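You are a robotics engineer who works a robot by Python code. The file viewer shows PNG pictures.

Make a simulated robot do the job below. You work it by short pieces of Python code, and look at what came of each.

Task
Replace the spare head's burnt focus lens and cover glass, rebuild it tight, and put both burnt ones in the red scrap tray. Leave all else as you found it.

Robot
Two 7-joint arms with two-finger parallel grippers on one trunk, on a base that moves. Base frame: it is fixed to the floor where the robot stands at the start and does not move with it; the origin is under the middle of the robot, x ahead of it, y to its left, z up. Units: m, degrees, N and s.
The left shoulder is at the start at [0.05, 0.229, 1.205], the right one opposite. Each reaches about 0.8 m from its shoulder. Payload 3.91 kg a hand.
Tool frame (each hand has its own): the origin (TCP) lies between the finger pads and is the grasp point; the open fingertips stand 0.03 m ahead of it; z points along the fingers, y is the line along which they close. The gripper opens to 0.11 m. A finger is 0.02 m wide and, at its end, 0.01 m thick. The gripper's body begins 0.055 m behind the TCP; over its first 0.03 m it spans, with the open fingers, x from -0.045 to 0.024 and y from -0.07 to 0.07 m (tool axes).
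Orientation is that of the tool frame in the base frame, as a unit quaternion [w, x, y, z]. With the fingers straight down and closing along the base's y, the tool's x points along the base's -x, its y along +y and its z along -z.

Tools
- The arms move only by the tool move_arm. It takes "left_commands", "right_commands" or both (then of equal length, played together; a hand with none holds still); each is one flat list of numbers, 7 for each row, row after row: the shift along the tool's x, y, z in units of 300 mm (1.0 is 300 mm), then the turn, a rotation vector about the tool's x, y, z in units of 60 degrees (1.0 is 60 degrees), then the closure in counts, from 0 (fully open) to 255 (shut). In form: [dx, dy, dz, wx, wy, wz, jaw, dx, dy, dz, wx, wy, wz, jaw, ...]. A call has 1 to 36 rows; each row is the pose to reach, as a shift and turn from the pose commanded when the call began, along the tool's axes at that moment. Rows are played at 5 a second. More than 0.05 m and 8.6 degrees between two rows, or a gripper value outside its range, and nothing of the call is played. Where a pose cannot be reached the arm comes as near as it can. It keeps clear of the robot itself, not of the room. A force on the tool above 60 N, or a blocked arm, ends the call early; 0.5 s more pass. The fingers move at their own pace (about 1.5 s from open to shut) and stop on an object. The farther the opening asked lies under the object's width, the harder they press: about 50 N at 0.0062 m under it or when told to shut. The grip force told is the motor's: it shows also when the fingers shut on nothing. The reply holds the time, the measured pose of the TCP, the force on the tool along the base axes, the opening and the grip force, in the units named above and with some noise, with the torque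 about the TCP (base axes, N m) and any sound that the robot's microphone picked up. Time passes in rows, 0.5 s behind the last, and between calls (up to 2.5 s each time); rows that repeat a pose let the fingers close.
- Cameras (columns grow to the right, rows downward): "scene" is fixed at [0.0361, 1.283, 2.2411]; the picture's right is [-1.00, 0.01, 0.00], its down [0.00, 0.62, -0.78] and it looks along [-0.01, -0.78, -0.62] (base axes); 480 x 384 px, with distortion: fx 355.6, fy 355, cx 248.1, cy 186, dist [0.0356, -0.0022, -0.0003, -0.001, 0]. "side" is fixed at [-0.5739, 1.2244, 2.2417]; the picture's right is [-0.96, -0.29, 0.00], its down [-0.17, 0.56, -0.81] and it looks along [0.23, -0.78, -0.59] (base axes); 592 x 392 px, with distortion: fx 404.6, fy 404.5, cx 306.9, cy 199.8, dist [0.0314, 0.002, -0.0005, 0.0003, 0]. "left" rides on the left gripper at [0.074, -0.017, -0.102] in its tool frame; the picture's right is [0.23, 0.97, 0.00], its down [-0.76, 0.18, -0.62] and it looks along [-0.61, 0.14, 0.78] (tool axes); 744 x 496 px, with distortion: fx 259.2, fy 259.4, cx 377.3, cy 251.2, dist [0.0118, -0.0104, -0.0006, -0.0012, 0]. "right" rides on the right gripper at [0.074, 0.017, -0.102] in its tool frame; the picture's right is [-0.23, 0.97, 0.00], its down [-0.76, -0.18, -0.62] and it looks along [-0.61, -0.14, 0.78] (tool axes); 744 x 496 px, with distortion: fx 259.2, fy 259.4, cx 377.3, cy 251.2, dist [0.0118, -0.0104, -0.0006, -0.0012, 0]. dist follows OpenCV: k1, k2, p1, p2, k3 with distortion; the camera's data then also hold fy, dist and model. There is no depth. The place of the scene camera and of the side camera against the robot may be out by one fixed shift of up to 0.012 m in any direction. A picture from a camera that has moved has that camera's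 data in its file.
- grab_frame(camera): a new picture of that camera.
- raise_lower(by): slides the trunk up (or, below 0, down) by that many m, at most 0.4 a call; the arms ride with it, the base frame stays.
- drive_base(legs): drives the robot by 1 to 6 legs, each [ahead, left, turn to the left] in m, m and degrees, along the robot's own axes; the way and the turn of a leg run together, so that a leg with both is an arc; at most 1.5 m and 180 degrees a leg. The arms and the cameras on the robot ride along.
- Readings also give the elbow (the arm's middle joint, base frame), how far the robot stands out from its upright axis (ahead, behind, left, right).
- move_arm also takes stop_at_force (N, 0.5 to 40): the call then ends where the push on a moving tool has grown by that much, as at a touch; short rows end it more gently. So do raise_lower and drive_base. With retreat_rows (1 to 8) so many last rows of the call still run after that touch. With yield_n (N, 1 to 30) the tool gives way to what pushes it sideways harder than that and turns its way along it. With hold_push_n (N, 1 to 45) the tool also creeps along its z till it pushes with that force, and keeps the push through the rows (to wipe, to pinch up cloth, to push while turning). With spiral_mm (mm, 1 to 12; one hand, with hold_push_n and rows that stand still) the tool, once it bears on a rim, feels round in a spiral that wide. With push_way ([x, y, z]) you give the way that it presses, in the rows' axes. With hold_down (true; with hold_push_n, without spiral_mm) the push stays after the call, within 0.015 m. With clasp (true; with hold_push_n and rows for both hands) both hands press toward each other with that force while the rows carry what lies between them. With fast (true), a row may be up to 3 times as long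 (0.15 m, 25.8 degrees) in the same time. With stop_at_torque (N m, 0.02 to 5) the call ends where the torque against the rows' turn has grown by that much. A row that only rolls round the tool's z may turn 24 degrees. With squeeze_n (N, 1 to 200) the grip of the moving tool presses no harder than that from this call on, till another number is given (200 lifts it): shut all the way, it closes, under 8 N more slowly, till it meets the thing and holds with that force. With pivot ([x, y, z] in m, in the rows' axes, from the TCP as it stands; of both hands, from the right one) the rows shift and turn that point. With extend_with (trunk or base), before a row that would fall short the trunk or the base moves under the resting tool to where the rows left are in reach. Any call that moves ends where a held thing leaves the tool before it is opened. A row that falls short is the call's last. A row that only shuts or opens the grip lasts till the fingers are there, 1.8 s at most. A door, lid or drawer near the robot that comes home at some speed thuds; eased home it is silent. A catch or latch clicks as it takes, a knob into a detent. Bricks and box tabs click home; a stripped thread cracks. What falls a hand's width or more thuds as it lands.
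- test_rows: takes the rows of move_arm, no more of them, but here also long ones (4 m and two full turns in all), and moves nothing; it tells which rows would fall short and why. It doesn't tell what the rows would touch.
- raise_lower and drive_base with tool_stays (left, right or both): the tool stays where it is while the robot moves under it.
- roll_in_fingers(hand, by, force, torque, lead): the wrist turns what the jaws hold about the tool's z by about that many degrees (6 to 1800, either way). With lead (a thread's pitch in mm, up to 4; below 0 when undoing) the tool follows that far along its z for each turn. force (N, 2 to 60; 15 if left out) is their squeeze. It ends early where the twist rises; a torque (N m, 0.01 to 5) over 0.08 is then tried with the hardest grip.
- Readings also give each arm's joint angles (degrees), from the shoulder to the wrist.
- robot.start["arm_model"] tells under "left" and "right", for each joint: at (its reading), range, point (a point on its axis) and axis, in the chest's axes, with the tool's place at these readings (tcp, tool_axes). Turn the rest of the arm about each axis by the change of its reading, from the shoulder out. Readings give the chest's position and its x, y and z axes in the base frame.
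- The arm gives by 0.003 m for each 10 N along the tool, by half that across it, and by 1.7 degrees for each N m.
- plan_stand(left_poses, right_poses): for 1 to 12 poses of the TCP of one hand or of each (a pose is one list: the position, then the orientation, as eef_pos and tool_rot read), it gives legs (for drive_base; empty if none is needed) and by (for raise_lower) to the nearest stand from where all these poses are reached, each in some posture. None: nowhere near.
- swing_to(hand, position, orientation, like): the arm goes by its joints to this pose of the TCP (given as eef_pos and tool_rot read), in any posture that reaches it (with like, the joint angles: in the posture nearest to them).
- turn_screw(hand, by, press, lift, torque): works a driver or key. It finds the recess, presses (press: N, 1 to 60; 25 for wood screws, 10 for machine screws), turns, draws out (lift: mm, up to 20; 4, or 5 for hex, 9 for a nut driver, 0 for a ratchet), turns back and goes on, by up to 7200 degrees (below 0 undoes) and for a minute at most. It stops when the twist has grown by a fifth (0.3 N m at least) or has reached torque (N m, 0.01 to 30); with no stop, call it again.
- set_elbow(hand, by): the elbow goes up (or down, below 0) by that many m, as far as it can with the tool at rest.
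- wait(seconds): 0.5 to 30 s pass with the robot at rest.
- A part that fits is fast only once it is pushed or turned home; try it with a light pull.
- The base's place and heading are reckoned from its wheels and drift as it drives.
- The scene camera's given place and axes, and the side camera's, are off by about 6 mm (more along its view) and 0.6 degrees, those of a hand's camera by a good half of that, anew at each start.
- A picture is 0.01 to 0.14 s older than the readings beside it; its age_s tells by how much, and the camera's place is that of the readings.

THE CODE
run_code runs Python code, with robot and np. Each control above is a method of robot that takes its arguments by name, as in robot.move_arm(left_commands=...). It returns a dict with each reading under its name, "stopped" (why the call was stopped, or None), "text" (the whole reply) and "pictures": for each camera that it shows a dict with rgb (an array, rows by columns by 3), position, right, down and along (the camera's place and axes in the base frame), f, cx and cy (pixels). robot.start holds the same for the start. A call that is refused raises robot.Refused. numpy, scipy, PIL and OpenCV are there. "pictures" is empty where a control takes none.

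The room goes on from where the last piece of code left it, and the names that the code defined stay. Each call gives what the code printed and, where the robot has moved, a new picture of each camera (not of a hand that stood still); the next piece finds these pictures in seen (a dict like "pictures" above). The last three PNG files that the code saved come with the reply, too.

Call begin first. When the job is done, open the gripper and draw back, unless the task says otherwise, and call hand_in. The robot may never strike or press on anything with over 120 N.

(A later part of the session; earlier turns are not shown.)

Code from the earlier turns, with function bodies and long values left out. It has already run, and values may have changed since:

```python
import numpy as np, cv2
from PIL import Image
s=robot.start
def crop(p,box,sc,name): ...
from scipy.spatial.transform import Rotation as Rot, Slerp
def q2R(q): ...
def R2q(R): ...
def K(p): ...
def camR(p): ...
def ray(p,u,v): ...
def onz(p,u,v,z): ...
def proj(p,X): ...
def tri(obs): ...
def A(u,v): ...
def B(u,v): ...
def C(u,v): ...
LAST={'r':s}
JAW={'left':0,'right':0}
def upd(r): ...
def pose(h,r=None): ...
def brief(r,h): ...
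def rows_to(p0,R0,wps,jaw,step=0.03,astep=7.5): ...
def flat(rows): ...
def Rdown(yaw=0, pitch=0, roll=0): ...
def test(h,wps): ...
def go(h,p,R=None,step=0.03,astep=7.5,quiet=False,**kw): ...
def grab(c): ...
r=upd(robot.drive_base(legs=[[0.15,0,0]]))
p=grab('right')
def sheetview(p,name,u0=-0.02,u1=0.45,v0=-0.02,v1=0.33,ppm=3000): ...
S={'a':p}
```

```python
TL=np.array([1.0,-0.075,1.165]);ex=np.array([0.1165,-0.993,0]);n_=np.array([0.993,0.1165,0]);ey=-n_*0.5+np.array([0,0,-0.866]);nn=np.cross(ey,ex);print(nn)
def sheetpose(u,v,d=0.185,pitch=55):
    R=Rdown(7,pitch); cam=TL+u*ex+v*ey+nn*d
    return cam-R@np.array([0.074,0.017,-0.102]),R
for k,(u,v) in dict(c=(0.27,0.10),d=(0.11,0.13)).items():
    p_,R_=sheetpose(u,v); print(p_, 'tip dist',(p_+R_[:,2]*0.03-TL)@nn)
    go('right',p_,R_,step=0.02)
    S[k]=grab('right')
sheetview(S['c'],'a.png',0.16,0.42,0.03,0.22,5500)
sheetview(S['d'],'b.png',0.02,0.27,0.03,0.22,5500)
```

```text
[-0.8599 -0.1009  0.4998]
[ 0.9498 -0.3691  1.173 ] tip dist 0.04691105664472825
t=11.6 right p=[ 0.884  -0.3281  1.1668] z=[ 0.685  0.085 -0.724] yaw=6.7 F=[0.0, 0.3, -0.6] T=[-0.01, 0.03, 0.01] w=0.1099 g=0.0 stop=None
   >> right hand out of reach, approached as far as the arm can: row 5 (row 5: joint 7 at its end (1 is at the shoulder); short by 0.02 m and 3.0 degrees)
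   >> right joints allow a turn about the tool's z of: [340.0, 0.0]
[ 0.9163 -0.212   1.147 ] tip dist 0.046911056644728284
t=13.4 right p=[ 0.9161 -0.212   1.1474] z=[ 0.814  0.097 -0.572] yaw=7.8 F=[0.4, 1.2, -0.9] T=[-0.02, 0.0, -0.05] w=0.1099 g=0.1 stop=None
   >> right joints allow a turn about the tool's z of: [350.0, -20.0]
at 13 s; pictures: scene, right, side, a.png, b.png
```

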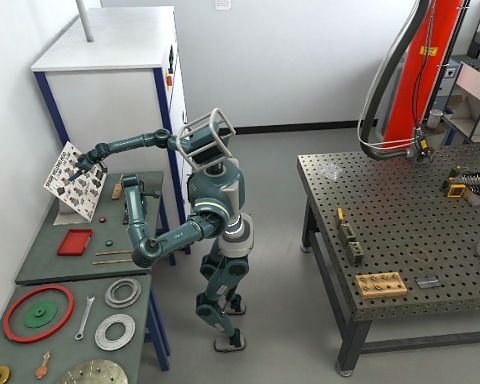

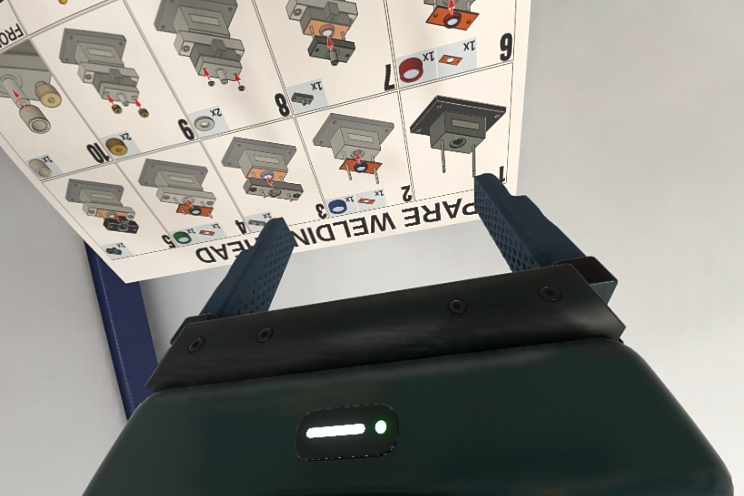

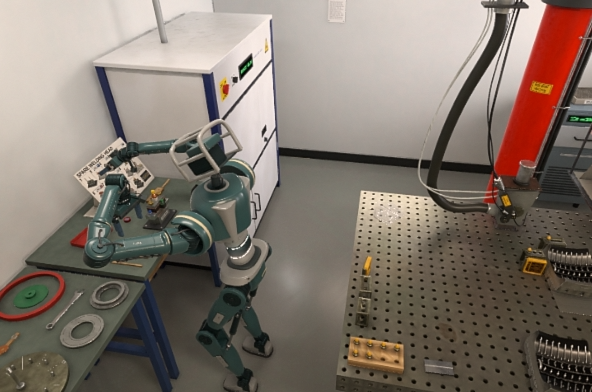

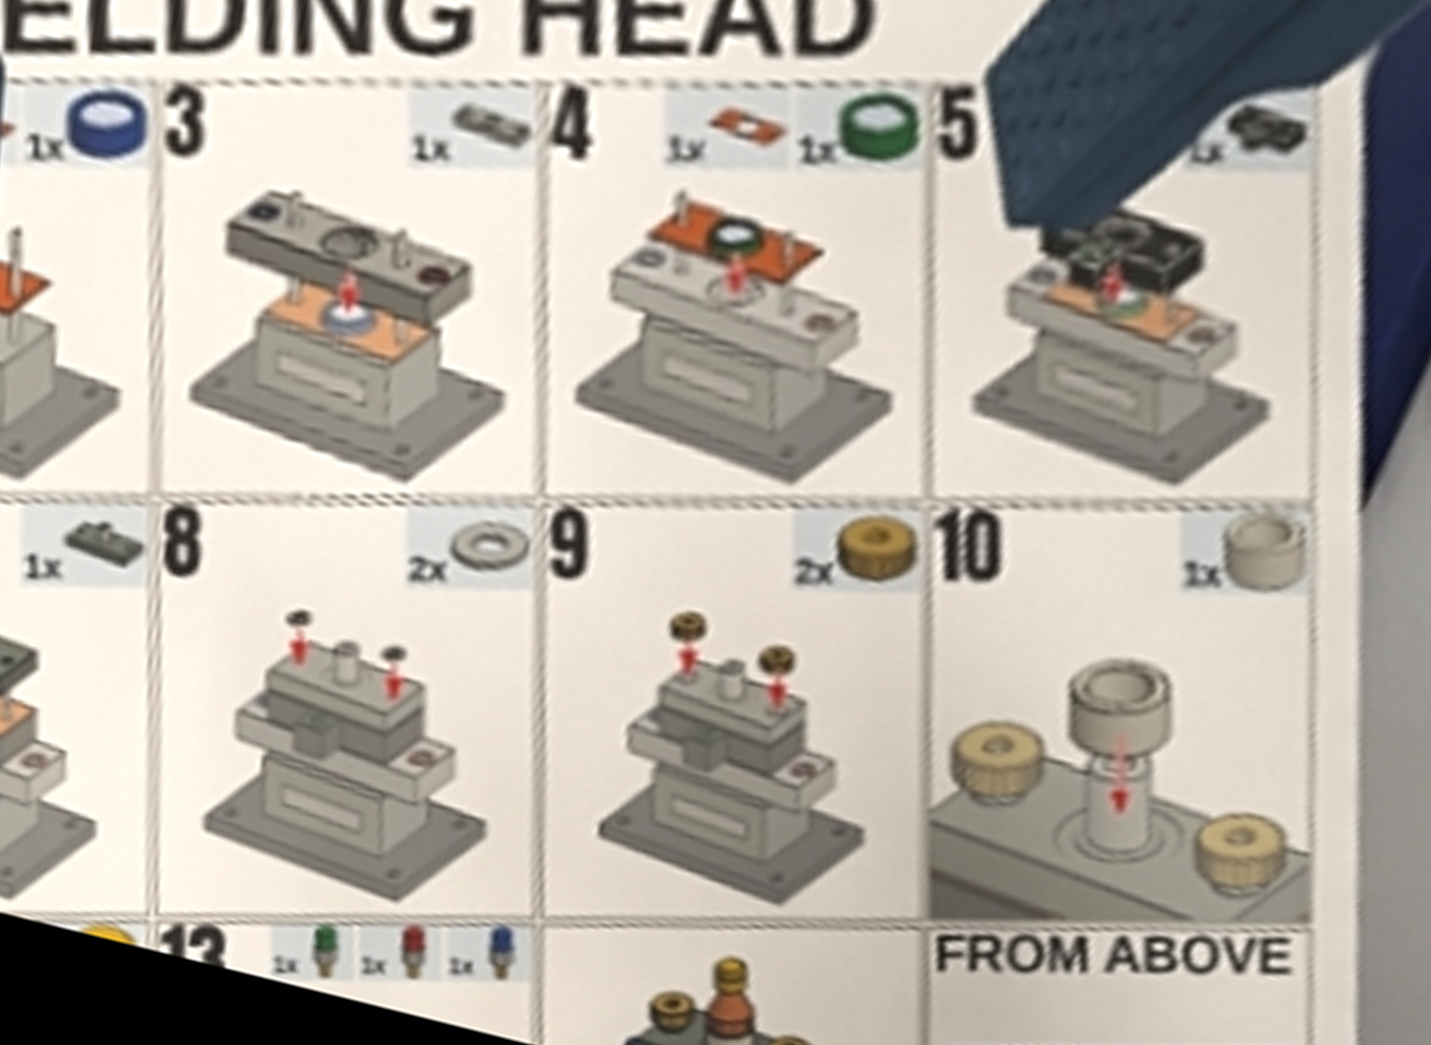

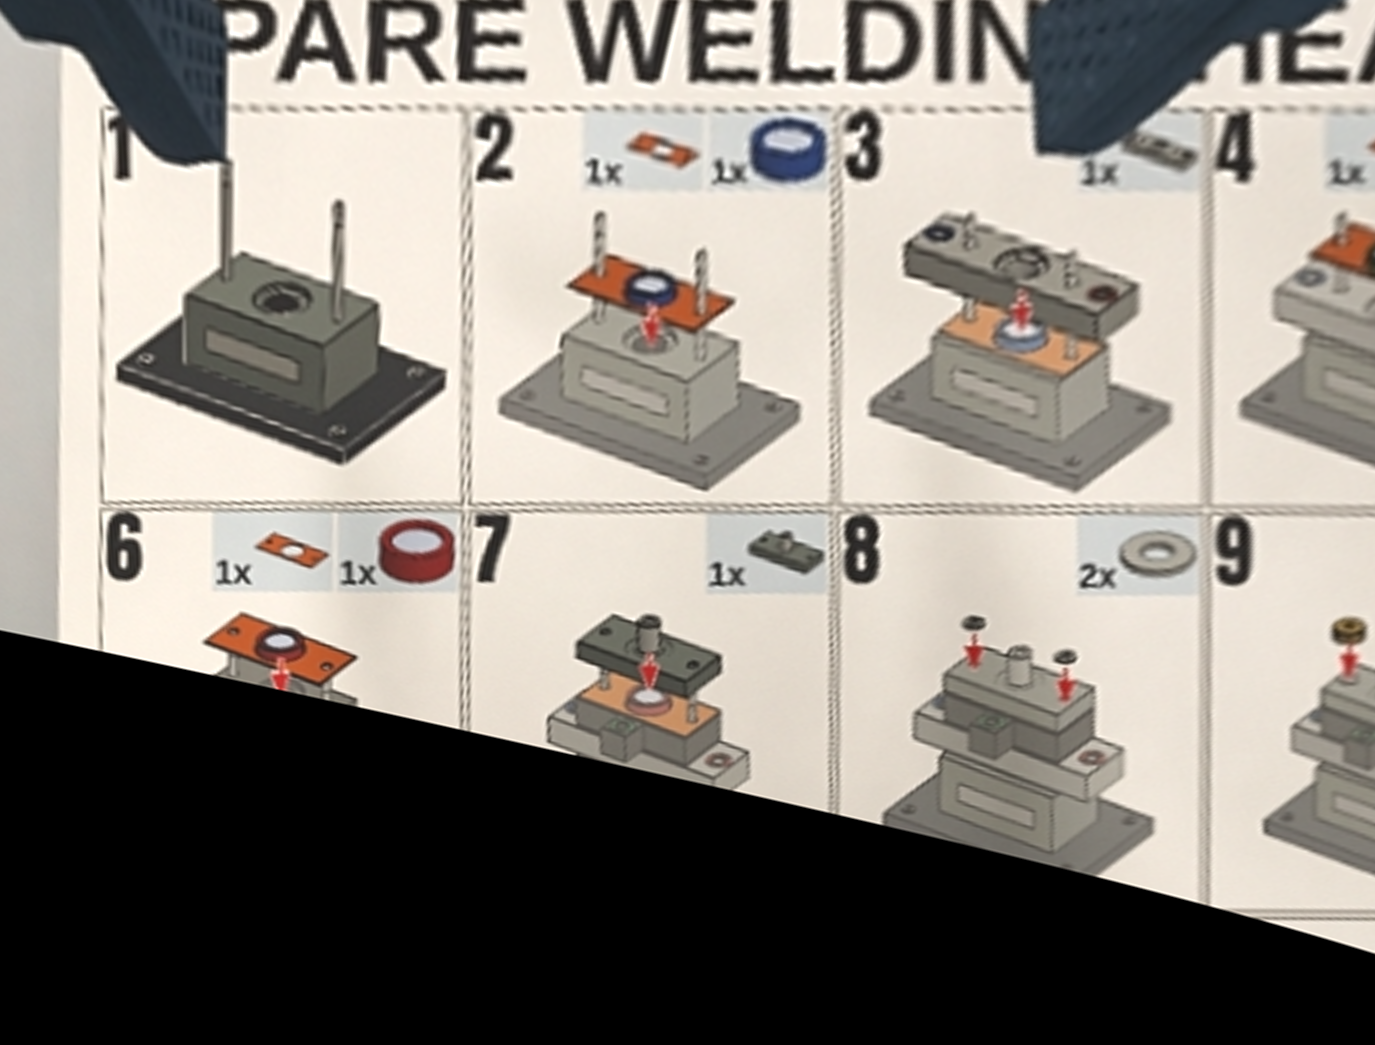

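```python
go('right',[0.78,-0.21,1.19],Rdown(7,30))
V=[]
def snap(h='right',tag=''):
    r=upd(robot.wait(seconds=0.5))
    g=robot.grab_frame(camera=h); p=dict(g['pictures'][h]); p['tcp'],p['R']=pose(h,r); p['h']=h;p['tag']=tag
    p['gk']=[k for k in g.keys()]
    V.append(p); return p
go('right',[0.64,-0.19,1.14],Rdown(7,0))
p=snap(); print(p['gk'])
print(p['R'].T@(p['position']-p['tcp']), p['R'].T@camR(p))
crop(p,(220,0,540,240),4,'a.png')
```

```text
t=14.8 right p=[ 0.7809 -0.2107  1.1905] z=[ 0.493  0.065 -0.867] yaw=6.9 F=[0.0, 0.4, 0.1] T=[0.0, 0.04, 0.01] w=0.1099 g=0.1 stop=None
   >> right joints allow a turn about the tool's z of: [320.0, -20.0]
t=16.4 right p=[ 0.6398 -0.1917  1.1419] z=[ 0.    -0.002 -1.   ] yaw=6.8 F=[-0.4, -0.6, -1.1] T=[0.02, 0.02, -0.02] w=0.1099 g=0.0 stop=None
   >> right joints allow a turn about the tool's z of: [320.0, -30.0]
['stopped', 'text', 'taken', 'pictures']
[ 0.0727  0.0173 -0.1021] [[-0.2261 -0.7625 -0.6062]
 [ 0.9742 -0.1775 -0.1399]
 [-0.001  -0.6221  0.7829]]
at 17 s; pictures: scene, right, side, a.png
```

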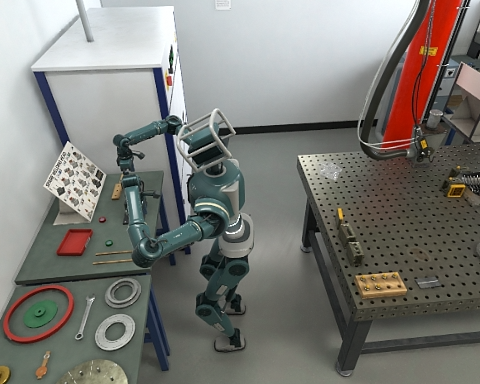

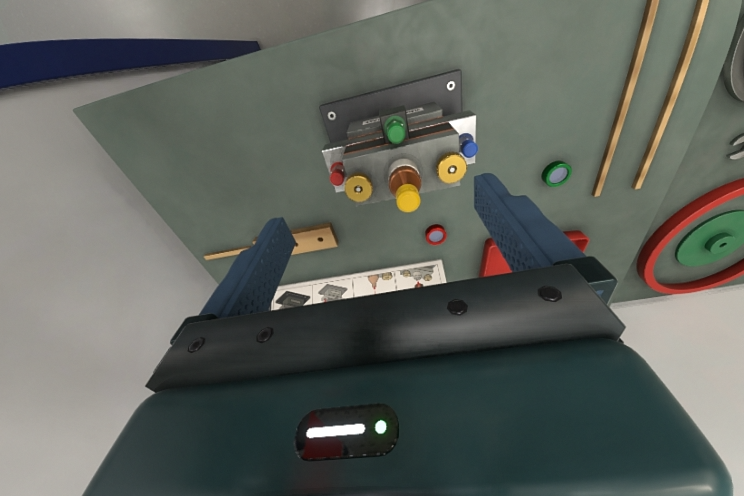

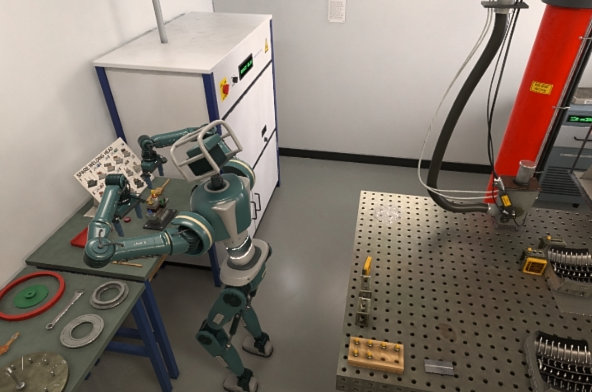

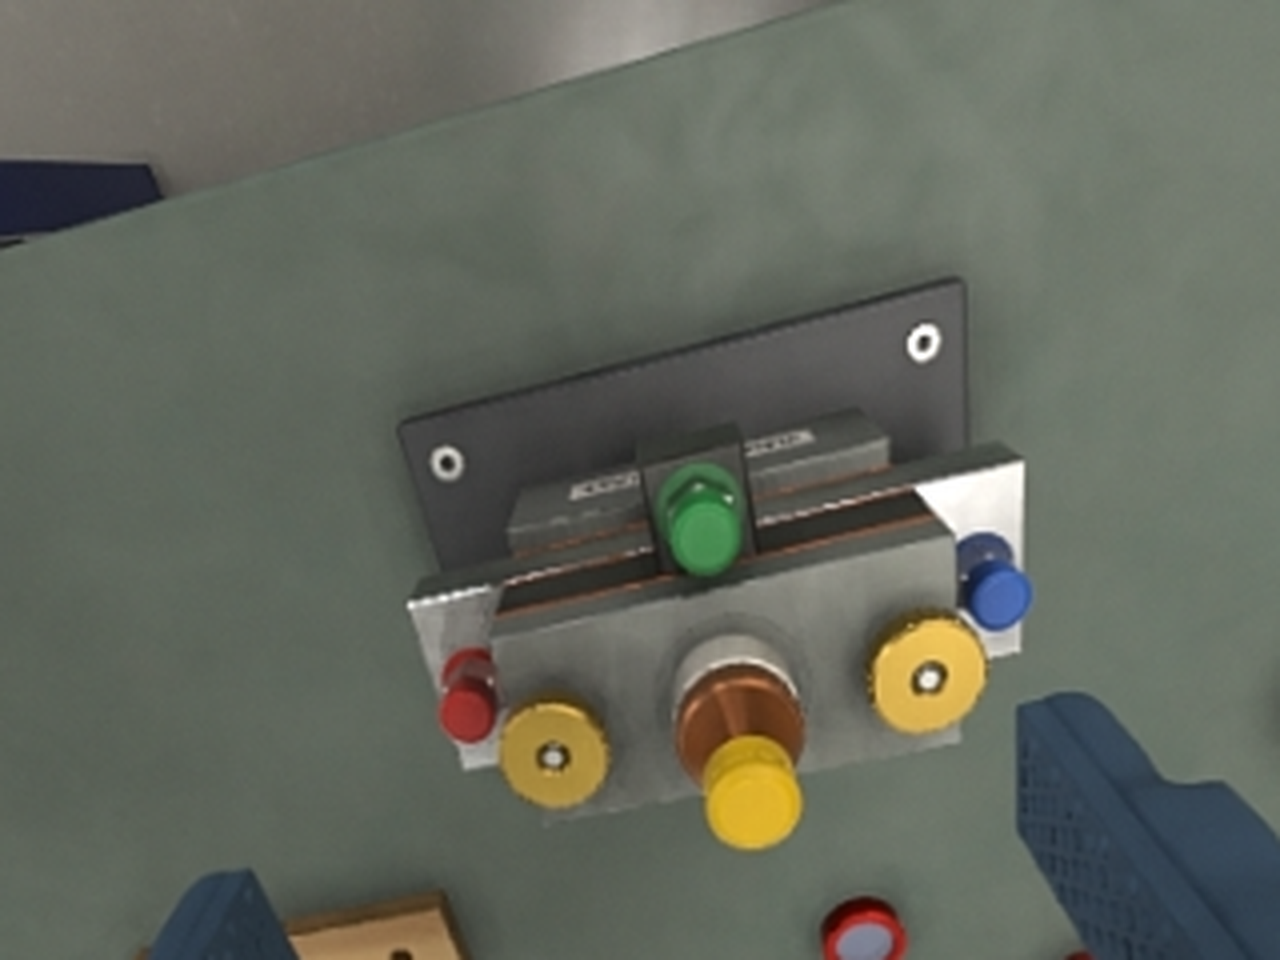

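```python
ps=[];cs=[];rs=[];crs=[]
for i in range(6):
    r=upd(robot.wait(seconds=0.5)); a,R=pose('right'); ps.append(a); rs.append(Rot.from_matrix(Rdown(7).T@R).as_rotvec(degrees=True))
    g=grab('right'); cs.append(g['position']); crs.append(g['along'])
print(np.array(ps),np.array(rs),np.array(cs),np.array(crs),sep='\n')
print(robot.grab_frame(camera='right')['text'])
print(r['text'])
```

```text
[[ 0.6402 -0.1915  1.1418]
 [ 0.6402 -0.1915  1.1418]
 [ 0.6402 -0.1915  1.1419]
 [ 0.6402 -0.1916  1.1419]
 [ 0.6402 -0.1916  1.1419]
 [ 0.6402 -0.1916  1.1419]]
[[-0.014   0.2288  0.119 ]
 [-0.014   0.2288  0.119 ]
 [-0.014   0.2288  0.119 ]
 [-0.014   0.2288  0.119 ]
 [-0.014   0.2288  0.119 ]
 [-0.014   0.2288  0.119 ]]
[[ 0.5662 -0.1829  1.2439]
 [ 0.5662 -0.1829  1.2439]
 [ 0.5662 -0.1829  1.2439]
 [ 0.5662 -0.1829  1.244 ]
 [ 0.5662 -0.1829  1.244 ]
 [ 0.5662 -0.1829  1.244 ]]
[[ 0.6172 -0.0675 -0.7839]
 [ 0.6173 -0.0675 -0.7838]
 [ 0.6173 -0.0675 -0.7838]
 [ 0.6173 -0.0675 -0.7838]
 [ 0.6173 -0.0675 -0.7838]
 [ 0.6173 -0.0675 -0.7838]]
taken
t: 19.9
left_eef_pos: [0.4831, 0.2029, 1.1999]
left_tool_rot: [0.001, -0.002, 1.0, 0.0]
left_ft_force: [0.2, 0.4, 0.5]
left_mean force: [-0.17, -0.36, -0.37]
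left_ft_torque: [-0.01, -0.01, -0.02]
left_gripper_width: 0.11
left_finger_force: 0.1
left_joint angles: [116.1, 53.6, -81.1, 120.3, -60.5, 106.8, -107.6]
left_elbow: [0.3776, 0.4672, 1.295]
right_eef_pos: [0.6402, -0.1916, 1.1419]
right_tool_rot: [-0.002, -0.06, 0.998, 0.0]
right_ft_force: [0.5, 0.2, -0.4]
right_mean force: [-0.05, 0.05, -0.16]
right_ft_torque: [-0.02, 0.03, 0.03]
right_gripper_width: 0.1099
right_finger_force: 0.0
right_joint angles: [113.9, 39.4, -101.0, 90.6, -71.5, 94.3, -136.5]
right_elbow: [0.4312, -0.4107, 1.3015]
trunk travel left (down, up): [-0.425, 0.078]
robot x, y, heading: [0.1534, -0.0017, 0.3]
stands out: [0.536, 0.295, 0.529, 0.478]
chest position: [0.1535, -0.0009, 1.2031]
chest axes: [[1.0, 0.0037, 0.0], [-0.0037, 1.0, 0.0], [0.0, 0.0, 1.0]]
at 20 s; pictures: scene, side
```

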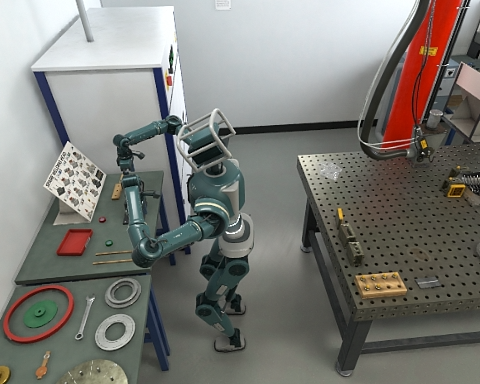

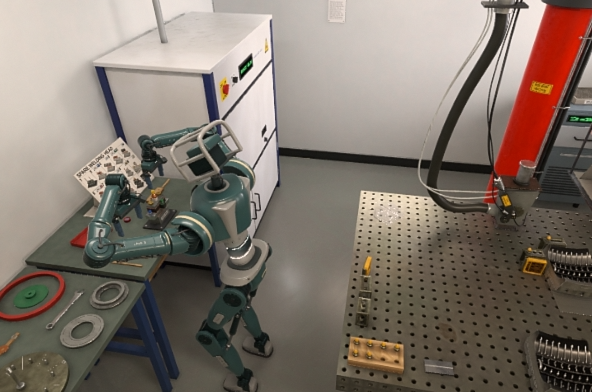

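```python
HC=np.array([0.655,-0.182,1.0])
def viewpose(T,yaw,pitch=0,dist=0.23,dirt=(-0.25,-0.06,1.0),roll=0):
    R=Rdown(yaw,pitch,roll); d=np.array(dirt)/np.linalg.norm(dirt)
    cam=np.array(T)-R@d*dist
    return cam-R@np.array([0.074,0.017,-0.102]),R
for yaw,pitch in [(35,0),(-35,0),(-83,0),(-128,0),(-173,0)]:
    p_,R_=viewpose(HC,yaw,pitch,0.24)
    r=go('right',p_,R_,astep=8.4)
    if r['stopped']: break
    p=snap()
    print(p['R'].T@(p['position']-p['tcp']))
def montage(ims,name,cols=2):
    w=max(i.width for i in ims);h=max(i.height for i in ims);rows=(len(ims)+cols-1)//cols
    M=Image.new('RGB',(w*cols,h*rows))
    for k,i in enumerate(ims): M.paste(i,((k%cols)*w,(k//cols)*h))
    M.save(name)
def cropc(p,X,hw,hh,sc):
    u,v=proj(p,X); box=(int(u-hw),int(v-hh),int(u-hw)+2*hw,int(v-hh)+2*hh)
    im=Image.fromarray(p['rgb']).crop(box); return im.resize((int(im.width*sc),int(im.height*sc)),Image.LANCZOS),box
ims=[cropc(p,HC-[0,0,.02],125,110,2.5) for p in V]
montage([i for i,b in ims],'a.png',3); print([b for i,b in ims])
```

```text
t=21.3 right p=[ 0.6697 -0.1728  1.13  ] z=[ 0.008  0.002 -1.   ] yaw=34.9 F=[-0.1, -0.3, 0.1] T=[-0.01, 0.0, 0.03] w=0.1099 g=0.0 stop=None
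   >> right joints allow a turn about the tool's z of: [350.0, 0.0]
[ 0.0738  0.0156 -0.1013]
t=24.0 right p=[ 0.6654 -0.1943  1.128 ] z=[-0.003 -0.003 -1.   ] yaw=-35.4 F=[-0.8, -0.6, -0.3] T=[-0.03, 0.0, 0.0] w=0.1099 g=0.1 stop=None
   >> right joints allow a turn about the tool's z of: [280.0, -70.0]
[ 0.0719  0.0172 -0.1022]
t=26.0 right p=[ 0.6534 -0.1979  1.132 ] z=[-0.001  0.001 -1.   ] yaw=-83.2 F=[0.3, -0.3, -0.2] T=[-0.01, -0.01, 0.03] w=0.1099 g=0.0 stop=None
   >> right joints allow a turn about the tool's z of: [230.0, -120.0]
[ 0.0719  0.0171 -0.102 ]
t=28.2 right p=[ 0.6436 -0.1934  1.1292] z=[ 0.003 -0.001 -1.   ] yaw=-128.3 F=[-0.5, 0.1, 0.4] T=[0.01, 0.02, 0.01] w=0.1099 g=0.1 stop=None
   >> right joints allow a turn about the tool's z of: [190.0, -170.0]
[ 0.0737  0.0172 -0.1021]
t=30.3 right p=[ 0.6386 -0.1809  1.1303] z=[ 0.004 -0.002 -1.   ] yaw=-172.9 F=[-0.1, -0.5, 0.5] T=[-0.01, 0.0, -0.02] w=0.1099 g=0.0 stop=None
   >> right joints allow a turn about the tool's z of: [140.0, -220.0]
[ 0.0744  0.0182 -0.1018]
[(262, 47, 512, 267), (251, 15, 501, 235), (252, 16, 502, 236), (251, 16, 501, 236), (249, 19, 499, 239), (250, 19, 500, 239)]
at 31 s; pictures: scene, right, side, a.png
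```

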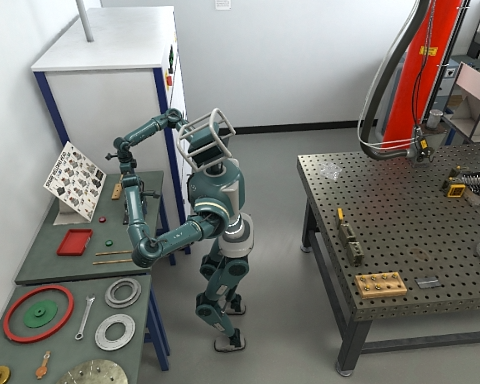

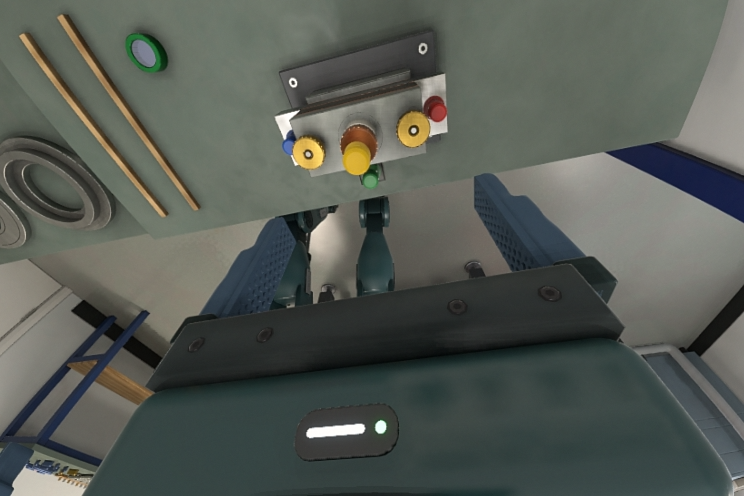

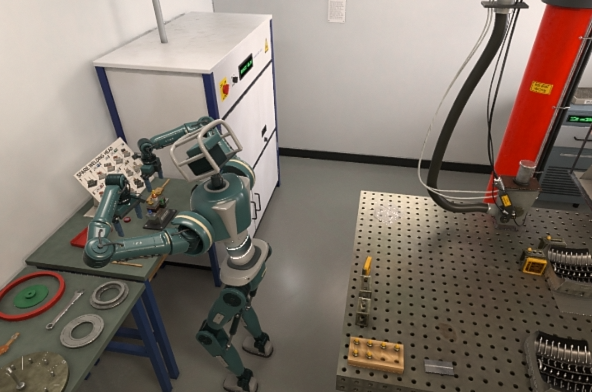

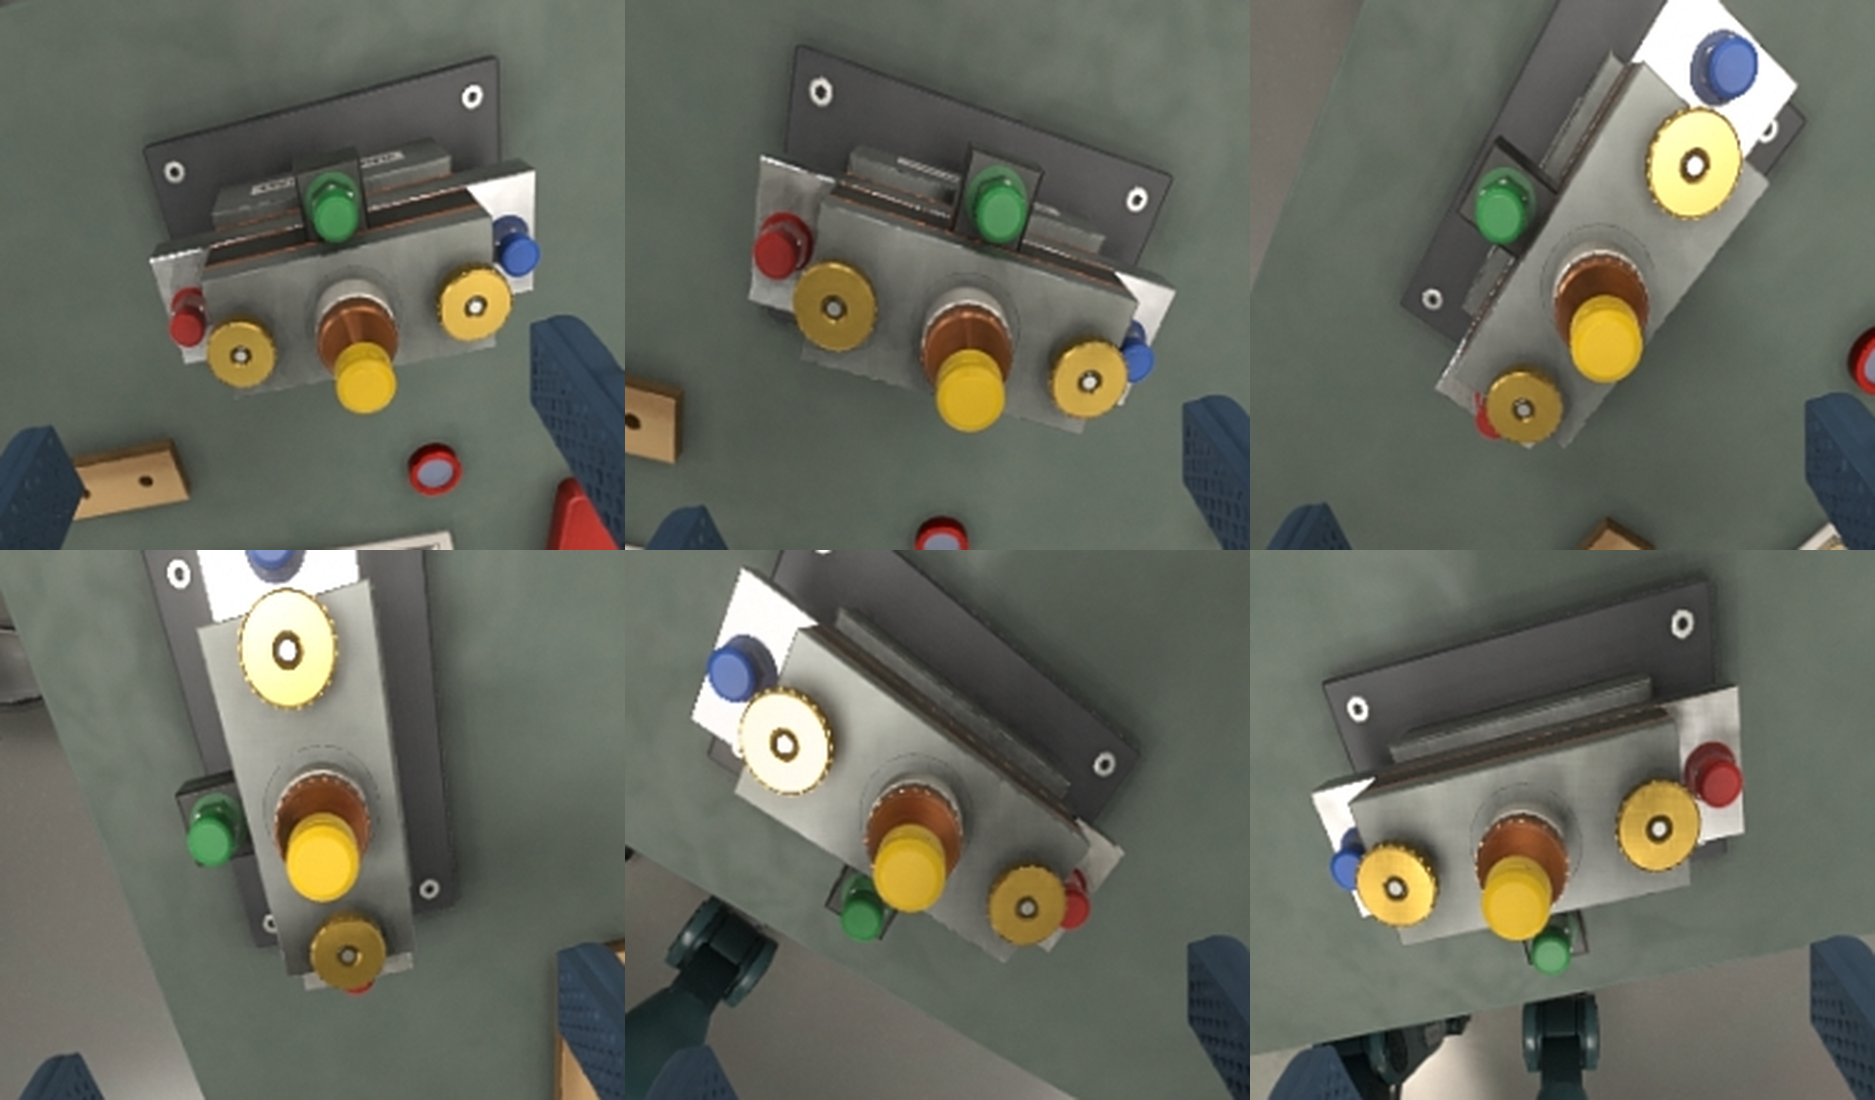

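```python
for yaw,pitch,dist in [(-83,0,0.30),(-83,35,0.27),(-40,35,0.27),(7,30,0.25)]:
    p_,R_=viewpose(HC,yaw,pitch,dist)
    print(p_)
    r=go('right',p_,R_,astep=8.4)
    if r['stopped']: break
    p=snap()
ims=[cropc(p,HC-[0,0,.02],125,110,3) for p in V[6:]]
montage([i for i,b in ims],'a.png',2); print([b for i,b in ims])
```

```text
[ 0.6556 -0.1833  1.1886]
t=33.4 right p=[ 0.6557 -0.1822  1.1885] z=[-0.003 -0.    -1.   ] yaw=-82.8 F=[-0.6, 0.0, 0.6] T=[0.02, 0.0, -0.02] w=0.1099 g=0.1 stop=None
   >> right joints allow a turn about the tool's z of: [240.0, -120.0]
[ 0.6434 -0.0984  1.1356]
t=35.3 right p=[ 0.6438 -0.0995  1.1376] z=[ 0.072 -0.567 -0.82 ] yaw=-83.4 F=[0.4, 0.5, -0.1] T=[-0.02, 0.0, 0.04] w=0.1099 g=0.0 stop=None
   >> right joints allow a turn about the tool's z of: [220.0, -130.0]
[ 0.5895 -0.1287  1.1356]
t=37.3 right p=[ 0.5887 -0.1284  1.1356] z=[ 0.438 -0.368 -0.82 ] yaw=-39.3 F=[-0.7, -0.1, 0.3] T=[-0.01, 0.01, -0.02] w=0.1099 g=0.1 stop=None
   >> right joints allow a turn about the tool's z of: [220.0, -110.0]
[ 0.5973 -0.1916  1.1281]
t=39.7 right p=[ 0.5972 -0.1915  1.1295] z=[ 0.501  0.061 -0.863] yaw=6.9 F=[1.3, 0.0, 0.4] T=[-0.01, 0.02, -0.01] w=0.1099 g=0.1 stop=None
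   >> right joints allow a turn about the tool's z of: [280.0, -50.0]
[(252, 17, 502, 237), (248, 5, 498, 225), (250, 9, 500, 229), (249, 6, 499, 226)]
at 40 s; pictures: scene, right, side, a.png
```

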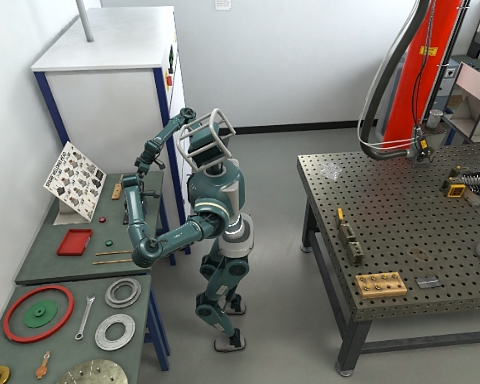

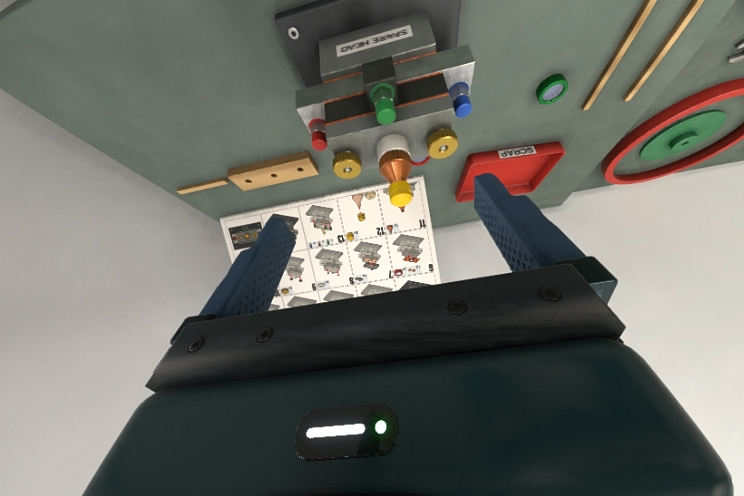

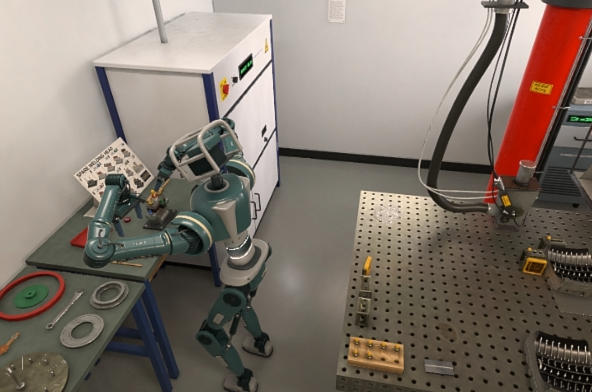

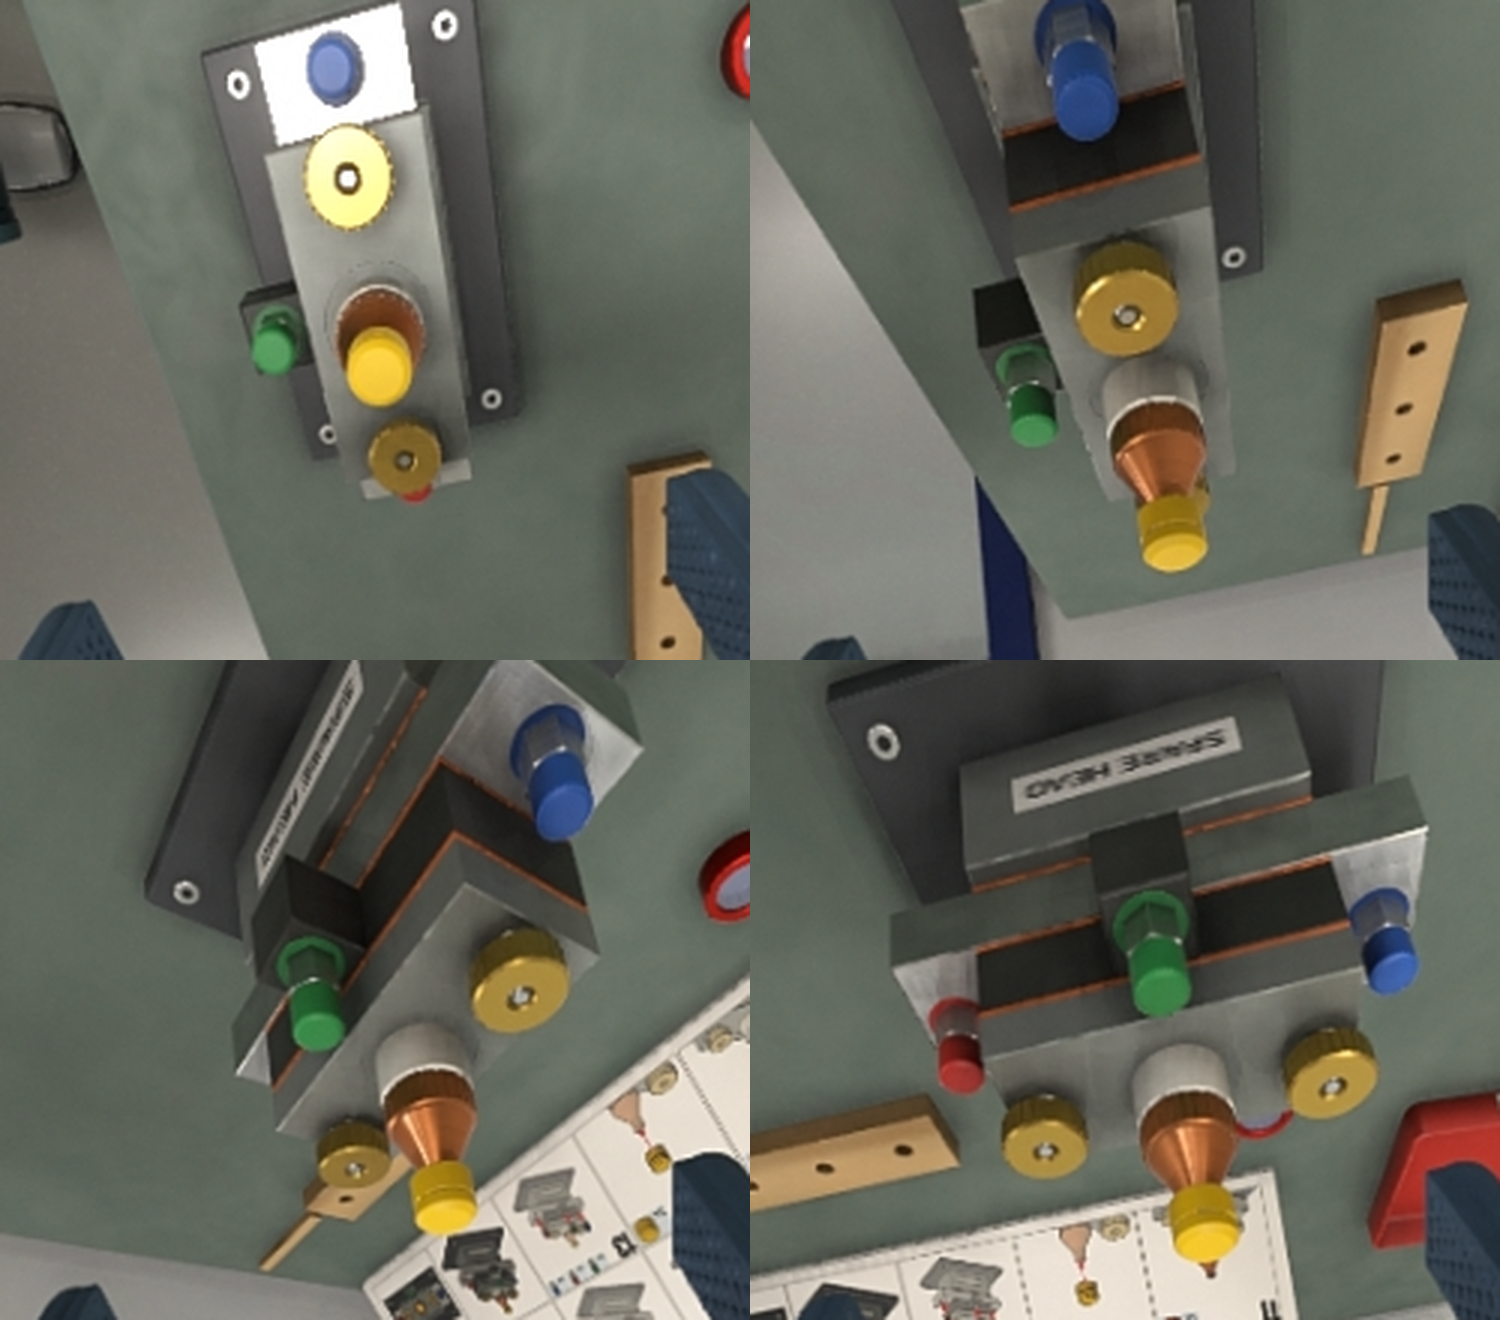

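```python
from scipy.optimize import least_squares
boxes=[(262,47),(251,15),(252,16),(251,16),(249,19),(250,19),(252,17),(248,5),(250,9),(249,6)]
raw={0:dict(sR=(241,356),sL=(475,306),FR=(174,171),FL=(472,97),h1=(146,481)),
1:dict(sR=(833,308),sL=(1090,382),FR=(821,91),FL=(1137,199),h1=(632,422)),
2:dict(sL=(1695,165),sR=(1523,410),FR=(1432,299)),
3:dict(sL=(287,650),sR=(348,956),FL=(179,573),BR=(429,888)),
4:dict(sL=(785,744),sR=(1027,908),BR=(1104,764)),
5:dict(sL=(1395,888),sR=(1659,828),BL=(1357,709),BR=(1682,623)),
6:dict(sL=(348,178),sR=(404,460),FL=(238,84),BL=(445,25),BR=(491,398),h3=(668,642)),
7:dict(sL=(1127,316),BR=(1233,258),h1=(1416,347),h2=(1403,408),h3=(1394,458)),
8:dict(sL=(521,996),sR=(354,1169),FR=(186,892),h3=(346,1198)),
9:dict(sR=(1046,1151),sL=(1332,1085),FR=(883,742),h1=(903,1150),h2=(824,1168))}
def m2px(i,u,v):
    if i<6: k=i;return boxes[i][0]+(u+.5-(k%3)*625)/2.5-.5, boxes[i][1]+(v+.5-(k//3)*550)/2.5-.5
    k=i-6;return boxes[i][0]+(u+.5-(k%2)*750)/3-.5, boxes[i][1]+(v+.5-(k//2)*660)/3-.5
OBS=[(i,n,)+m2px(i,*uv) for i,d in raw.items() for n,uv in d.items()]
names=sorted({o[1] for o in OBS})
def orth(M):
    U,_,Vt=np.linalg.svd(M);return U@Vt
CT={'right':np.array([0.074,0.017,-0.102]),'left':np.array([0.074,-0.017,-0.102])}
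CR={'right':orth(np.mean([p['R'].T@camR(p) for p in V],0))}
print(CR['right'],np.mean([p['R'].T@(p['position']-p['tcp']) for p in V],0))
def corr(p,x,mode='cam'):
    q=dict(p)
    if mode=='cam': Rc=orth(camR(p)); c=np.array(p['position'])
    else: Rc=p['R']@CR[p['h']]; c=p['tcp']+p['R']@CT[p['h']]
    q['position']=c+Rc@x[:3]; Rn=Rc@Rot.from_rotvec(x[3:6]).as_matrix()
    q['right'],q['down'],q['along']=Rn.T; return q
def ba(mode):
    X0=np.array([tri([(V[i],u,v) for i,n2,u,v in OBS if n2==n])[0] for n in names])
    def res(x):
        X=x[6:].reshape(-1,3); cs=[corr(p,x,mode) for p in V]
        return np.concatenate([proj(cs[i],X[names.index(n)])-[u,v] for i,n,u,v in OBS]+[x[:3]/0.01,x[3:6]/0.02])
    o=least_squares(res,np.r_[np.zeros(6),X0.ravel()],x_scale=0.001)
    print(mode,'rms',np.sqrt(np.mean(o.fun[:-6]**2)),o.x[:3]*1000,np.degrees(o.x[3:6]))
    cov=np.linalg.inv(o.jac.T@o.jac)*np.mean(o.fun**2); print('sd',np.sqrt(np.diag(cov))[:9]*1000)
    for n,X in zip(names,o.x[6:].reshape(-1,3)): print(n,X)
    return o
o1=ba('cam');o2=ba('tcp')
```

```text
[[-0.2272 -0.7617 -0.6069]
 [ 0.9739 -0.1775 -0.1418]
 [ 0.0003 -0.6232  0.7821]] [ 0.0731  0.0169 -0.1019]
cam rms 0.6017528852222688 [-0.5718 -3.0248  3.602 ] [-0.0152  0.1982  0.1857]
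sd [0.5205 1.0757 1.9788 2.6159 2.864  2.5023 0.6143 1.0425 3.7385]
BL [ 0.6913 -0.0965  0.8929]
BR [ 0.7071 -0.2356  0.8963]
FL [ 0.6105 -0.105   0.8963]
FR [ 0.6259 -0.2443  0.8944]
h1 [ 0.7995 -0.3009  0.898 ]
h2 [ 0.8046 -0.3448  0.898 ]
h3 [ 0.8102 -0.3897  0.8969]
sL [ 0.6544 -0.1299  1.0248]
sR [ 0.6633 -0.2113  1.0247]
tcp rms 0.5205390231998989 [-0.7784 -0.1282 -1.486 ] [-0.1338  0.3801 -0.0281]
sd [0.4585 0.938  1.7272 2.2736 2.4764 2.1575 0.5372 0.9069 3.2701]
BL [ 0.6916 -0.0937  0.8922]
BR [ 0.7076 -0.2358  0.895 ]
FL [ 0.6092 -0.103   0.8975]
FR [ 0.625  -0.2441  0.8968]
h1 [ 0.8031 -0.3011  0.8981]
h2 [ 0.8083 -0.3459  0.8979]
h3 [ 0.8148 -0.3925  0.8964]
sL [ 0.6536 -0.128   1.027 ]
sR [ 0.6629 -0.2107  1.0277]
at 40 s; pictures: none, as the robot has not moved
```

```python
def fused(p):
    h=p['h'];R1=orth(camR(p))@CR[h].T; t1=np.array(p['position'])-R1@CT[h]
    R=orth(R1+p['R']); return (t1+p['tcp'])/2,R,t1,R1
for p in V:
    t,R,t1,R1=fused(p); print((t1-p['tcp'])*1000,Rot.from_matrix(R1@p['R'].T).as_rotvec(degrees=True))
def mkcam(p,x,d=np.zeros(6),w=0.5):
    h=p['h'];_,_,t1,R1=fused(p); t=w*t1+(1-w)*p['tcp']; R=orth(w*R1+(1-w)*p['R'])
    t=t+d[:3]; R=Rot.from_rotvec(d[3:]).as_matrix()@R
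    Rc=R@CR[h]; q=dict(p); q['position']=t+R@CT[h]+Rc@x[:3]; Rn=Rc@Rot.from_rotvec(x[3:6]).as_matrix()
    q['right'],q['down'],q['along']=Rn.T; q['T'],q['RT']=t,R; return q
def ba2(w,st=0.0005,sr=0.002,spx=0.25):
    X0=o2.x[6:].reshape(-1,3);nV=len(V);nX=len(names)
    def res(x):
        X=x[6:6+3*nX].reshape(-1,3);D=x[6+3*nX:].reshape(-1,6); cs=[mkcam(p,x,D[i],w) for i,p in enumerate(V)]
        return np.concatenate([(proj(cs[i],X[names.index(n)])-[u,v])/spx for i,n,u,v in OBS]+[x[:3]/0.003,x[3:6]/0.005,(D/([st]*3+[sr]*3)).ravel()])
    o=least_squares(res,np.r_[np.zeros(6),X0.ravel(),np.zeros(6*nV)],x_scale=0.001)
    print(w,'cost',o.cost,'rms px',np.sqrt(np.mean(o.fun[:2*len(OBS)]**2))*spx,o.x[:3]*1000,np.degrees(o.x[3:6]))
    return o
for w in (0,1,0.5): o=ba2(w)
for n,X in zip(names,o.x[6:].reshape(-1,3)): print(n,X)
print(o.x[6+3*len(names):].reshape(-1,6)*1000)
```

```text
[ 1.1722  0.6546 -0.0498] [0.0806 0.0677 0.0651]
[ 1.0872 -1.4387 -0.7181] [-0.0514  0.0009 -0.2552]
[ 1.9054 -1.2593  0.3363] [-0.1414 -0.0307  0.0509]
[ 0.7769 -1.9766 -0.1192] [ 0.0444 -0.2286  0.0297]
[ 0.2744 -0.4798 -0.0418] [-0.0347 -0.1541  0.0267]
[ 0.3268 -1.0639  0.0456] [0.0964 0.1377 0.0862]
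[-0.4672 -2.818   0.2051] [ 0.0291  0.1404 -0.0773]
[-0.5783 -1.4454  0.3637] [ 0.0147 -0.0061  0.0096]
[-0.231   0.3905 -0.122 ] [ 0.0409 -0.0105  0.0507]
[-0.4115 -0.591  -0.355 ] [-0.1466 -0.0375 -0.0302]
0 cost 16.668903342042057 rms px 0.0972226239821402 [ 0.2978 -0.3307 -0.1183] [-0.0666  0.0529  0.0892]
1 cost 19.90978663990806 rms px 0.09656112548889337 [ 0.4339 -1.7694  0.9178] [ 0.0247 -0.0502  0.1642]
0.5 cost 12.189127295585186 rms px 0.09043607895092058 [ 0.3662 -1.053   0.4137] [-0.0206  0.0012  0.1268]
BL [ 0.6921 -0.095   0.8953]
BR [ 0.7072 -0.2357  0.8953]
FL [ 0.6098 -0.1039  0.8952]
FR [ 0.6249 -0.2446  0.8952]
h1 [ 0.802  -0.303   0.8962]
h2 [ 0.8066 -0.3472  0.8963]
h3 [ 0.8123 -0.3919  0.8963]
sL [ 0.6541 -0.1288  1.026 ]
sR [ 0.6629 -0.2111  1.0264]
[[-0.1614 -0.2592 -0.3214  0.8984  0.5489  1.4214]
 [-0.0888 -0.0531 -0.2703 -1.4035 -0.243  -1.7688]
 [-0.2912  0.1344 -0.0518 -0.0832  0.4712  0.5785]
 [-0.0542 -0.3711 -0.0445 -1.6692  0.2091 -0.272 ]
 [-0.2814  0.4467  0.3282  0.4125  0.5229  0.3259]
 [-0.1777  0.1217  0.2579  1.0911 -0.2753 -0.685 ]
 [ 0.6132 -0.1653  0.1052 -0.0149 -1.3341  1.0892]
 [ 0.1548  0.2102 -0.14    0.1609 -0.7712 -0.3225]
 [ 0.4721 -0.0594  0.1857 -0.4327 -0.7312  0.8747]
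 [-0.1855 -0.005  -0.049   0.8839  0.7387 -0.4806]]
at 40 s; pictures: none, as the robot has not moved
```

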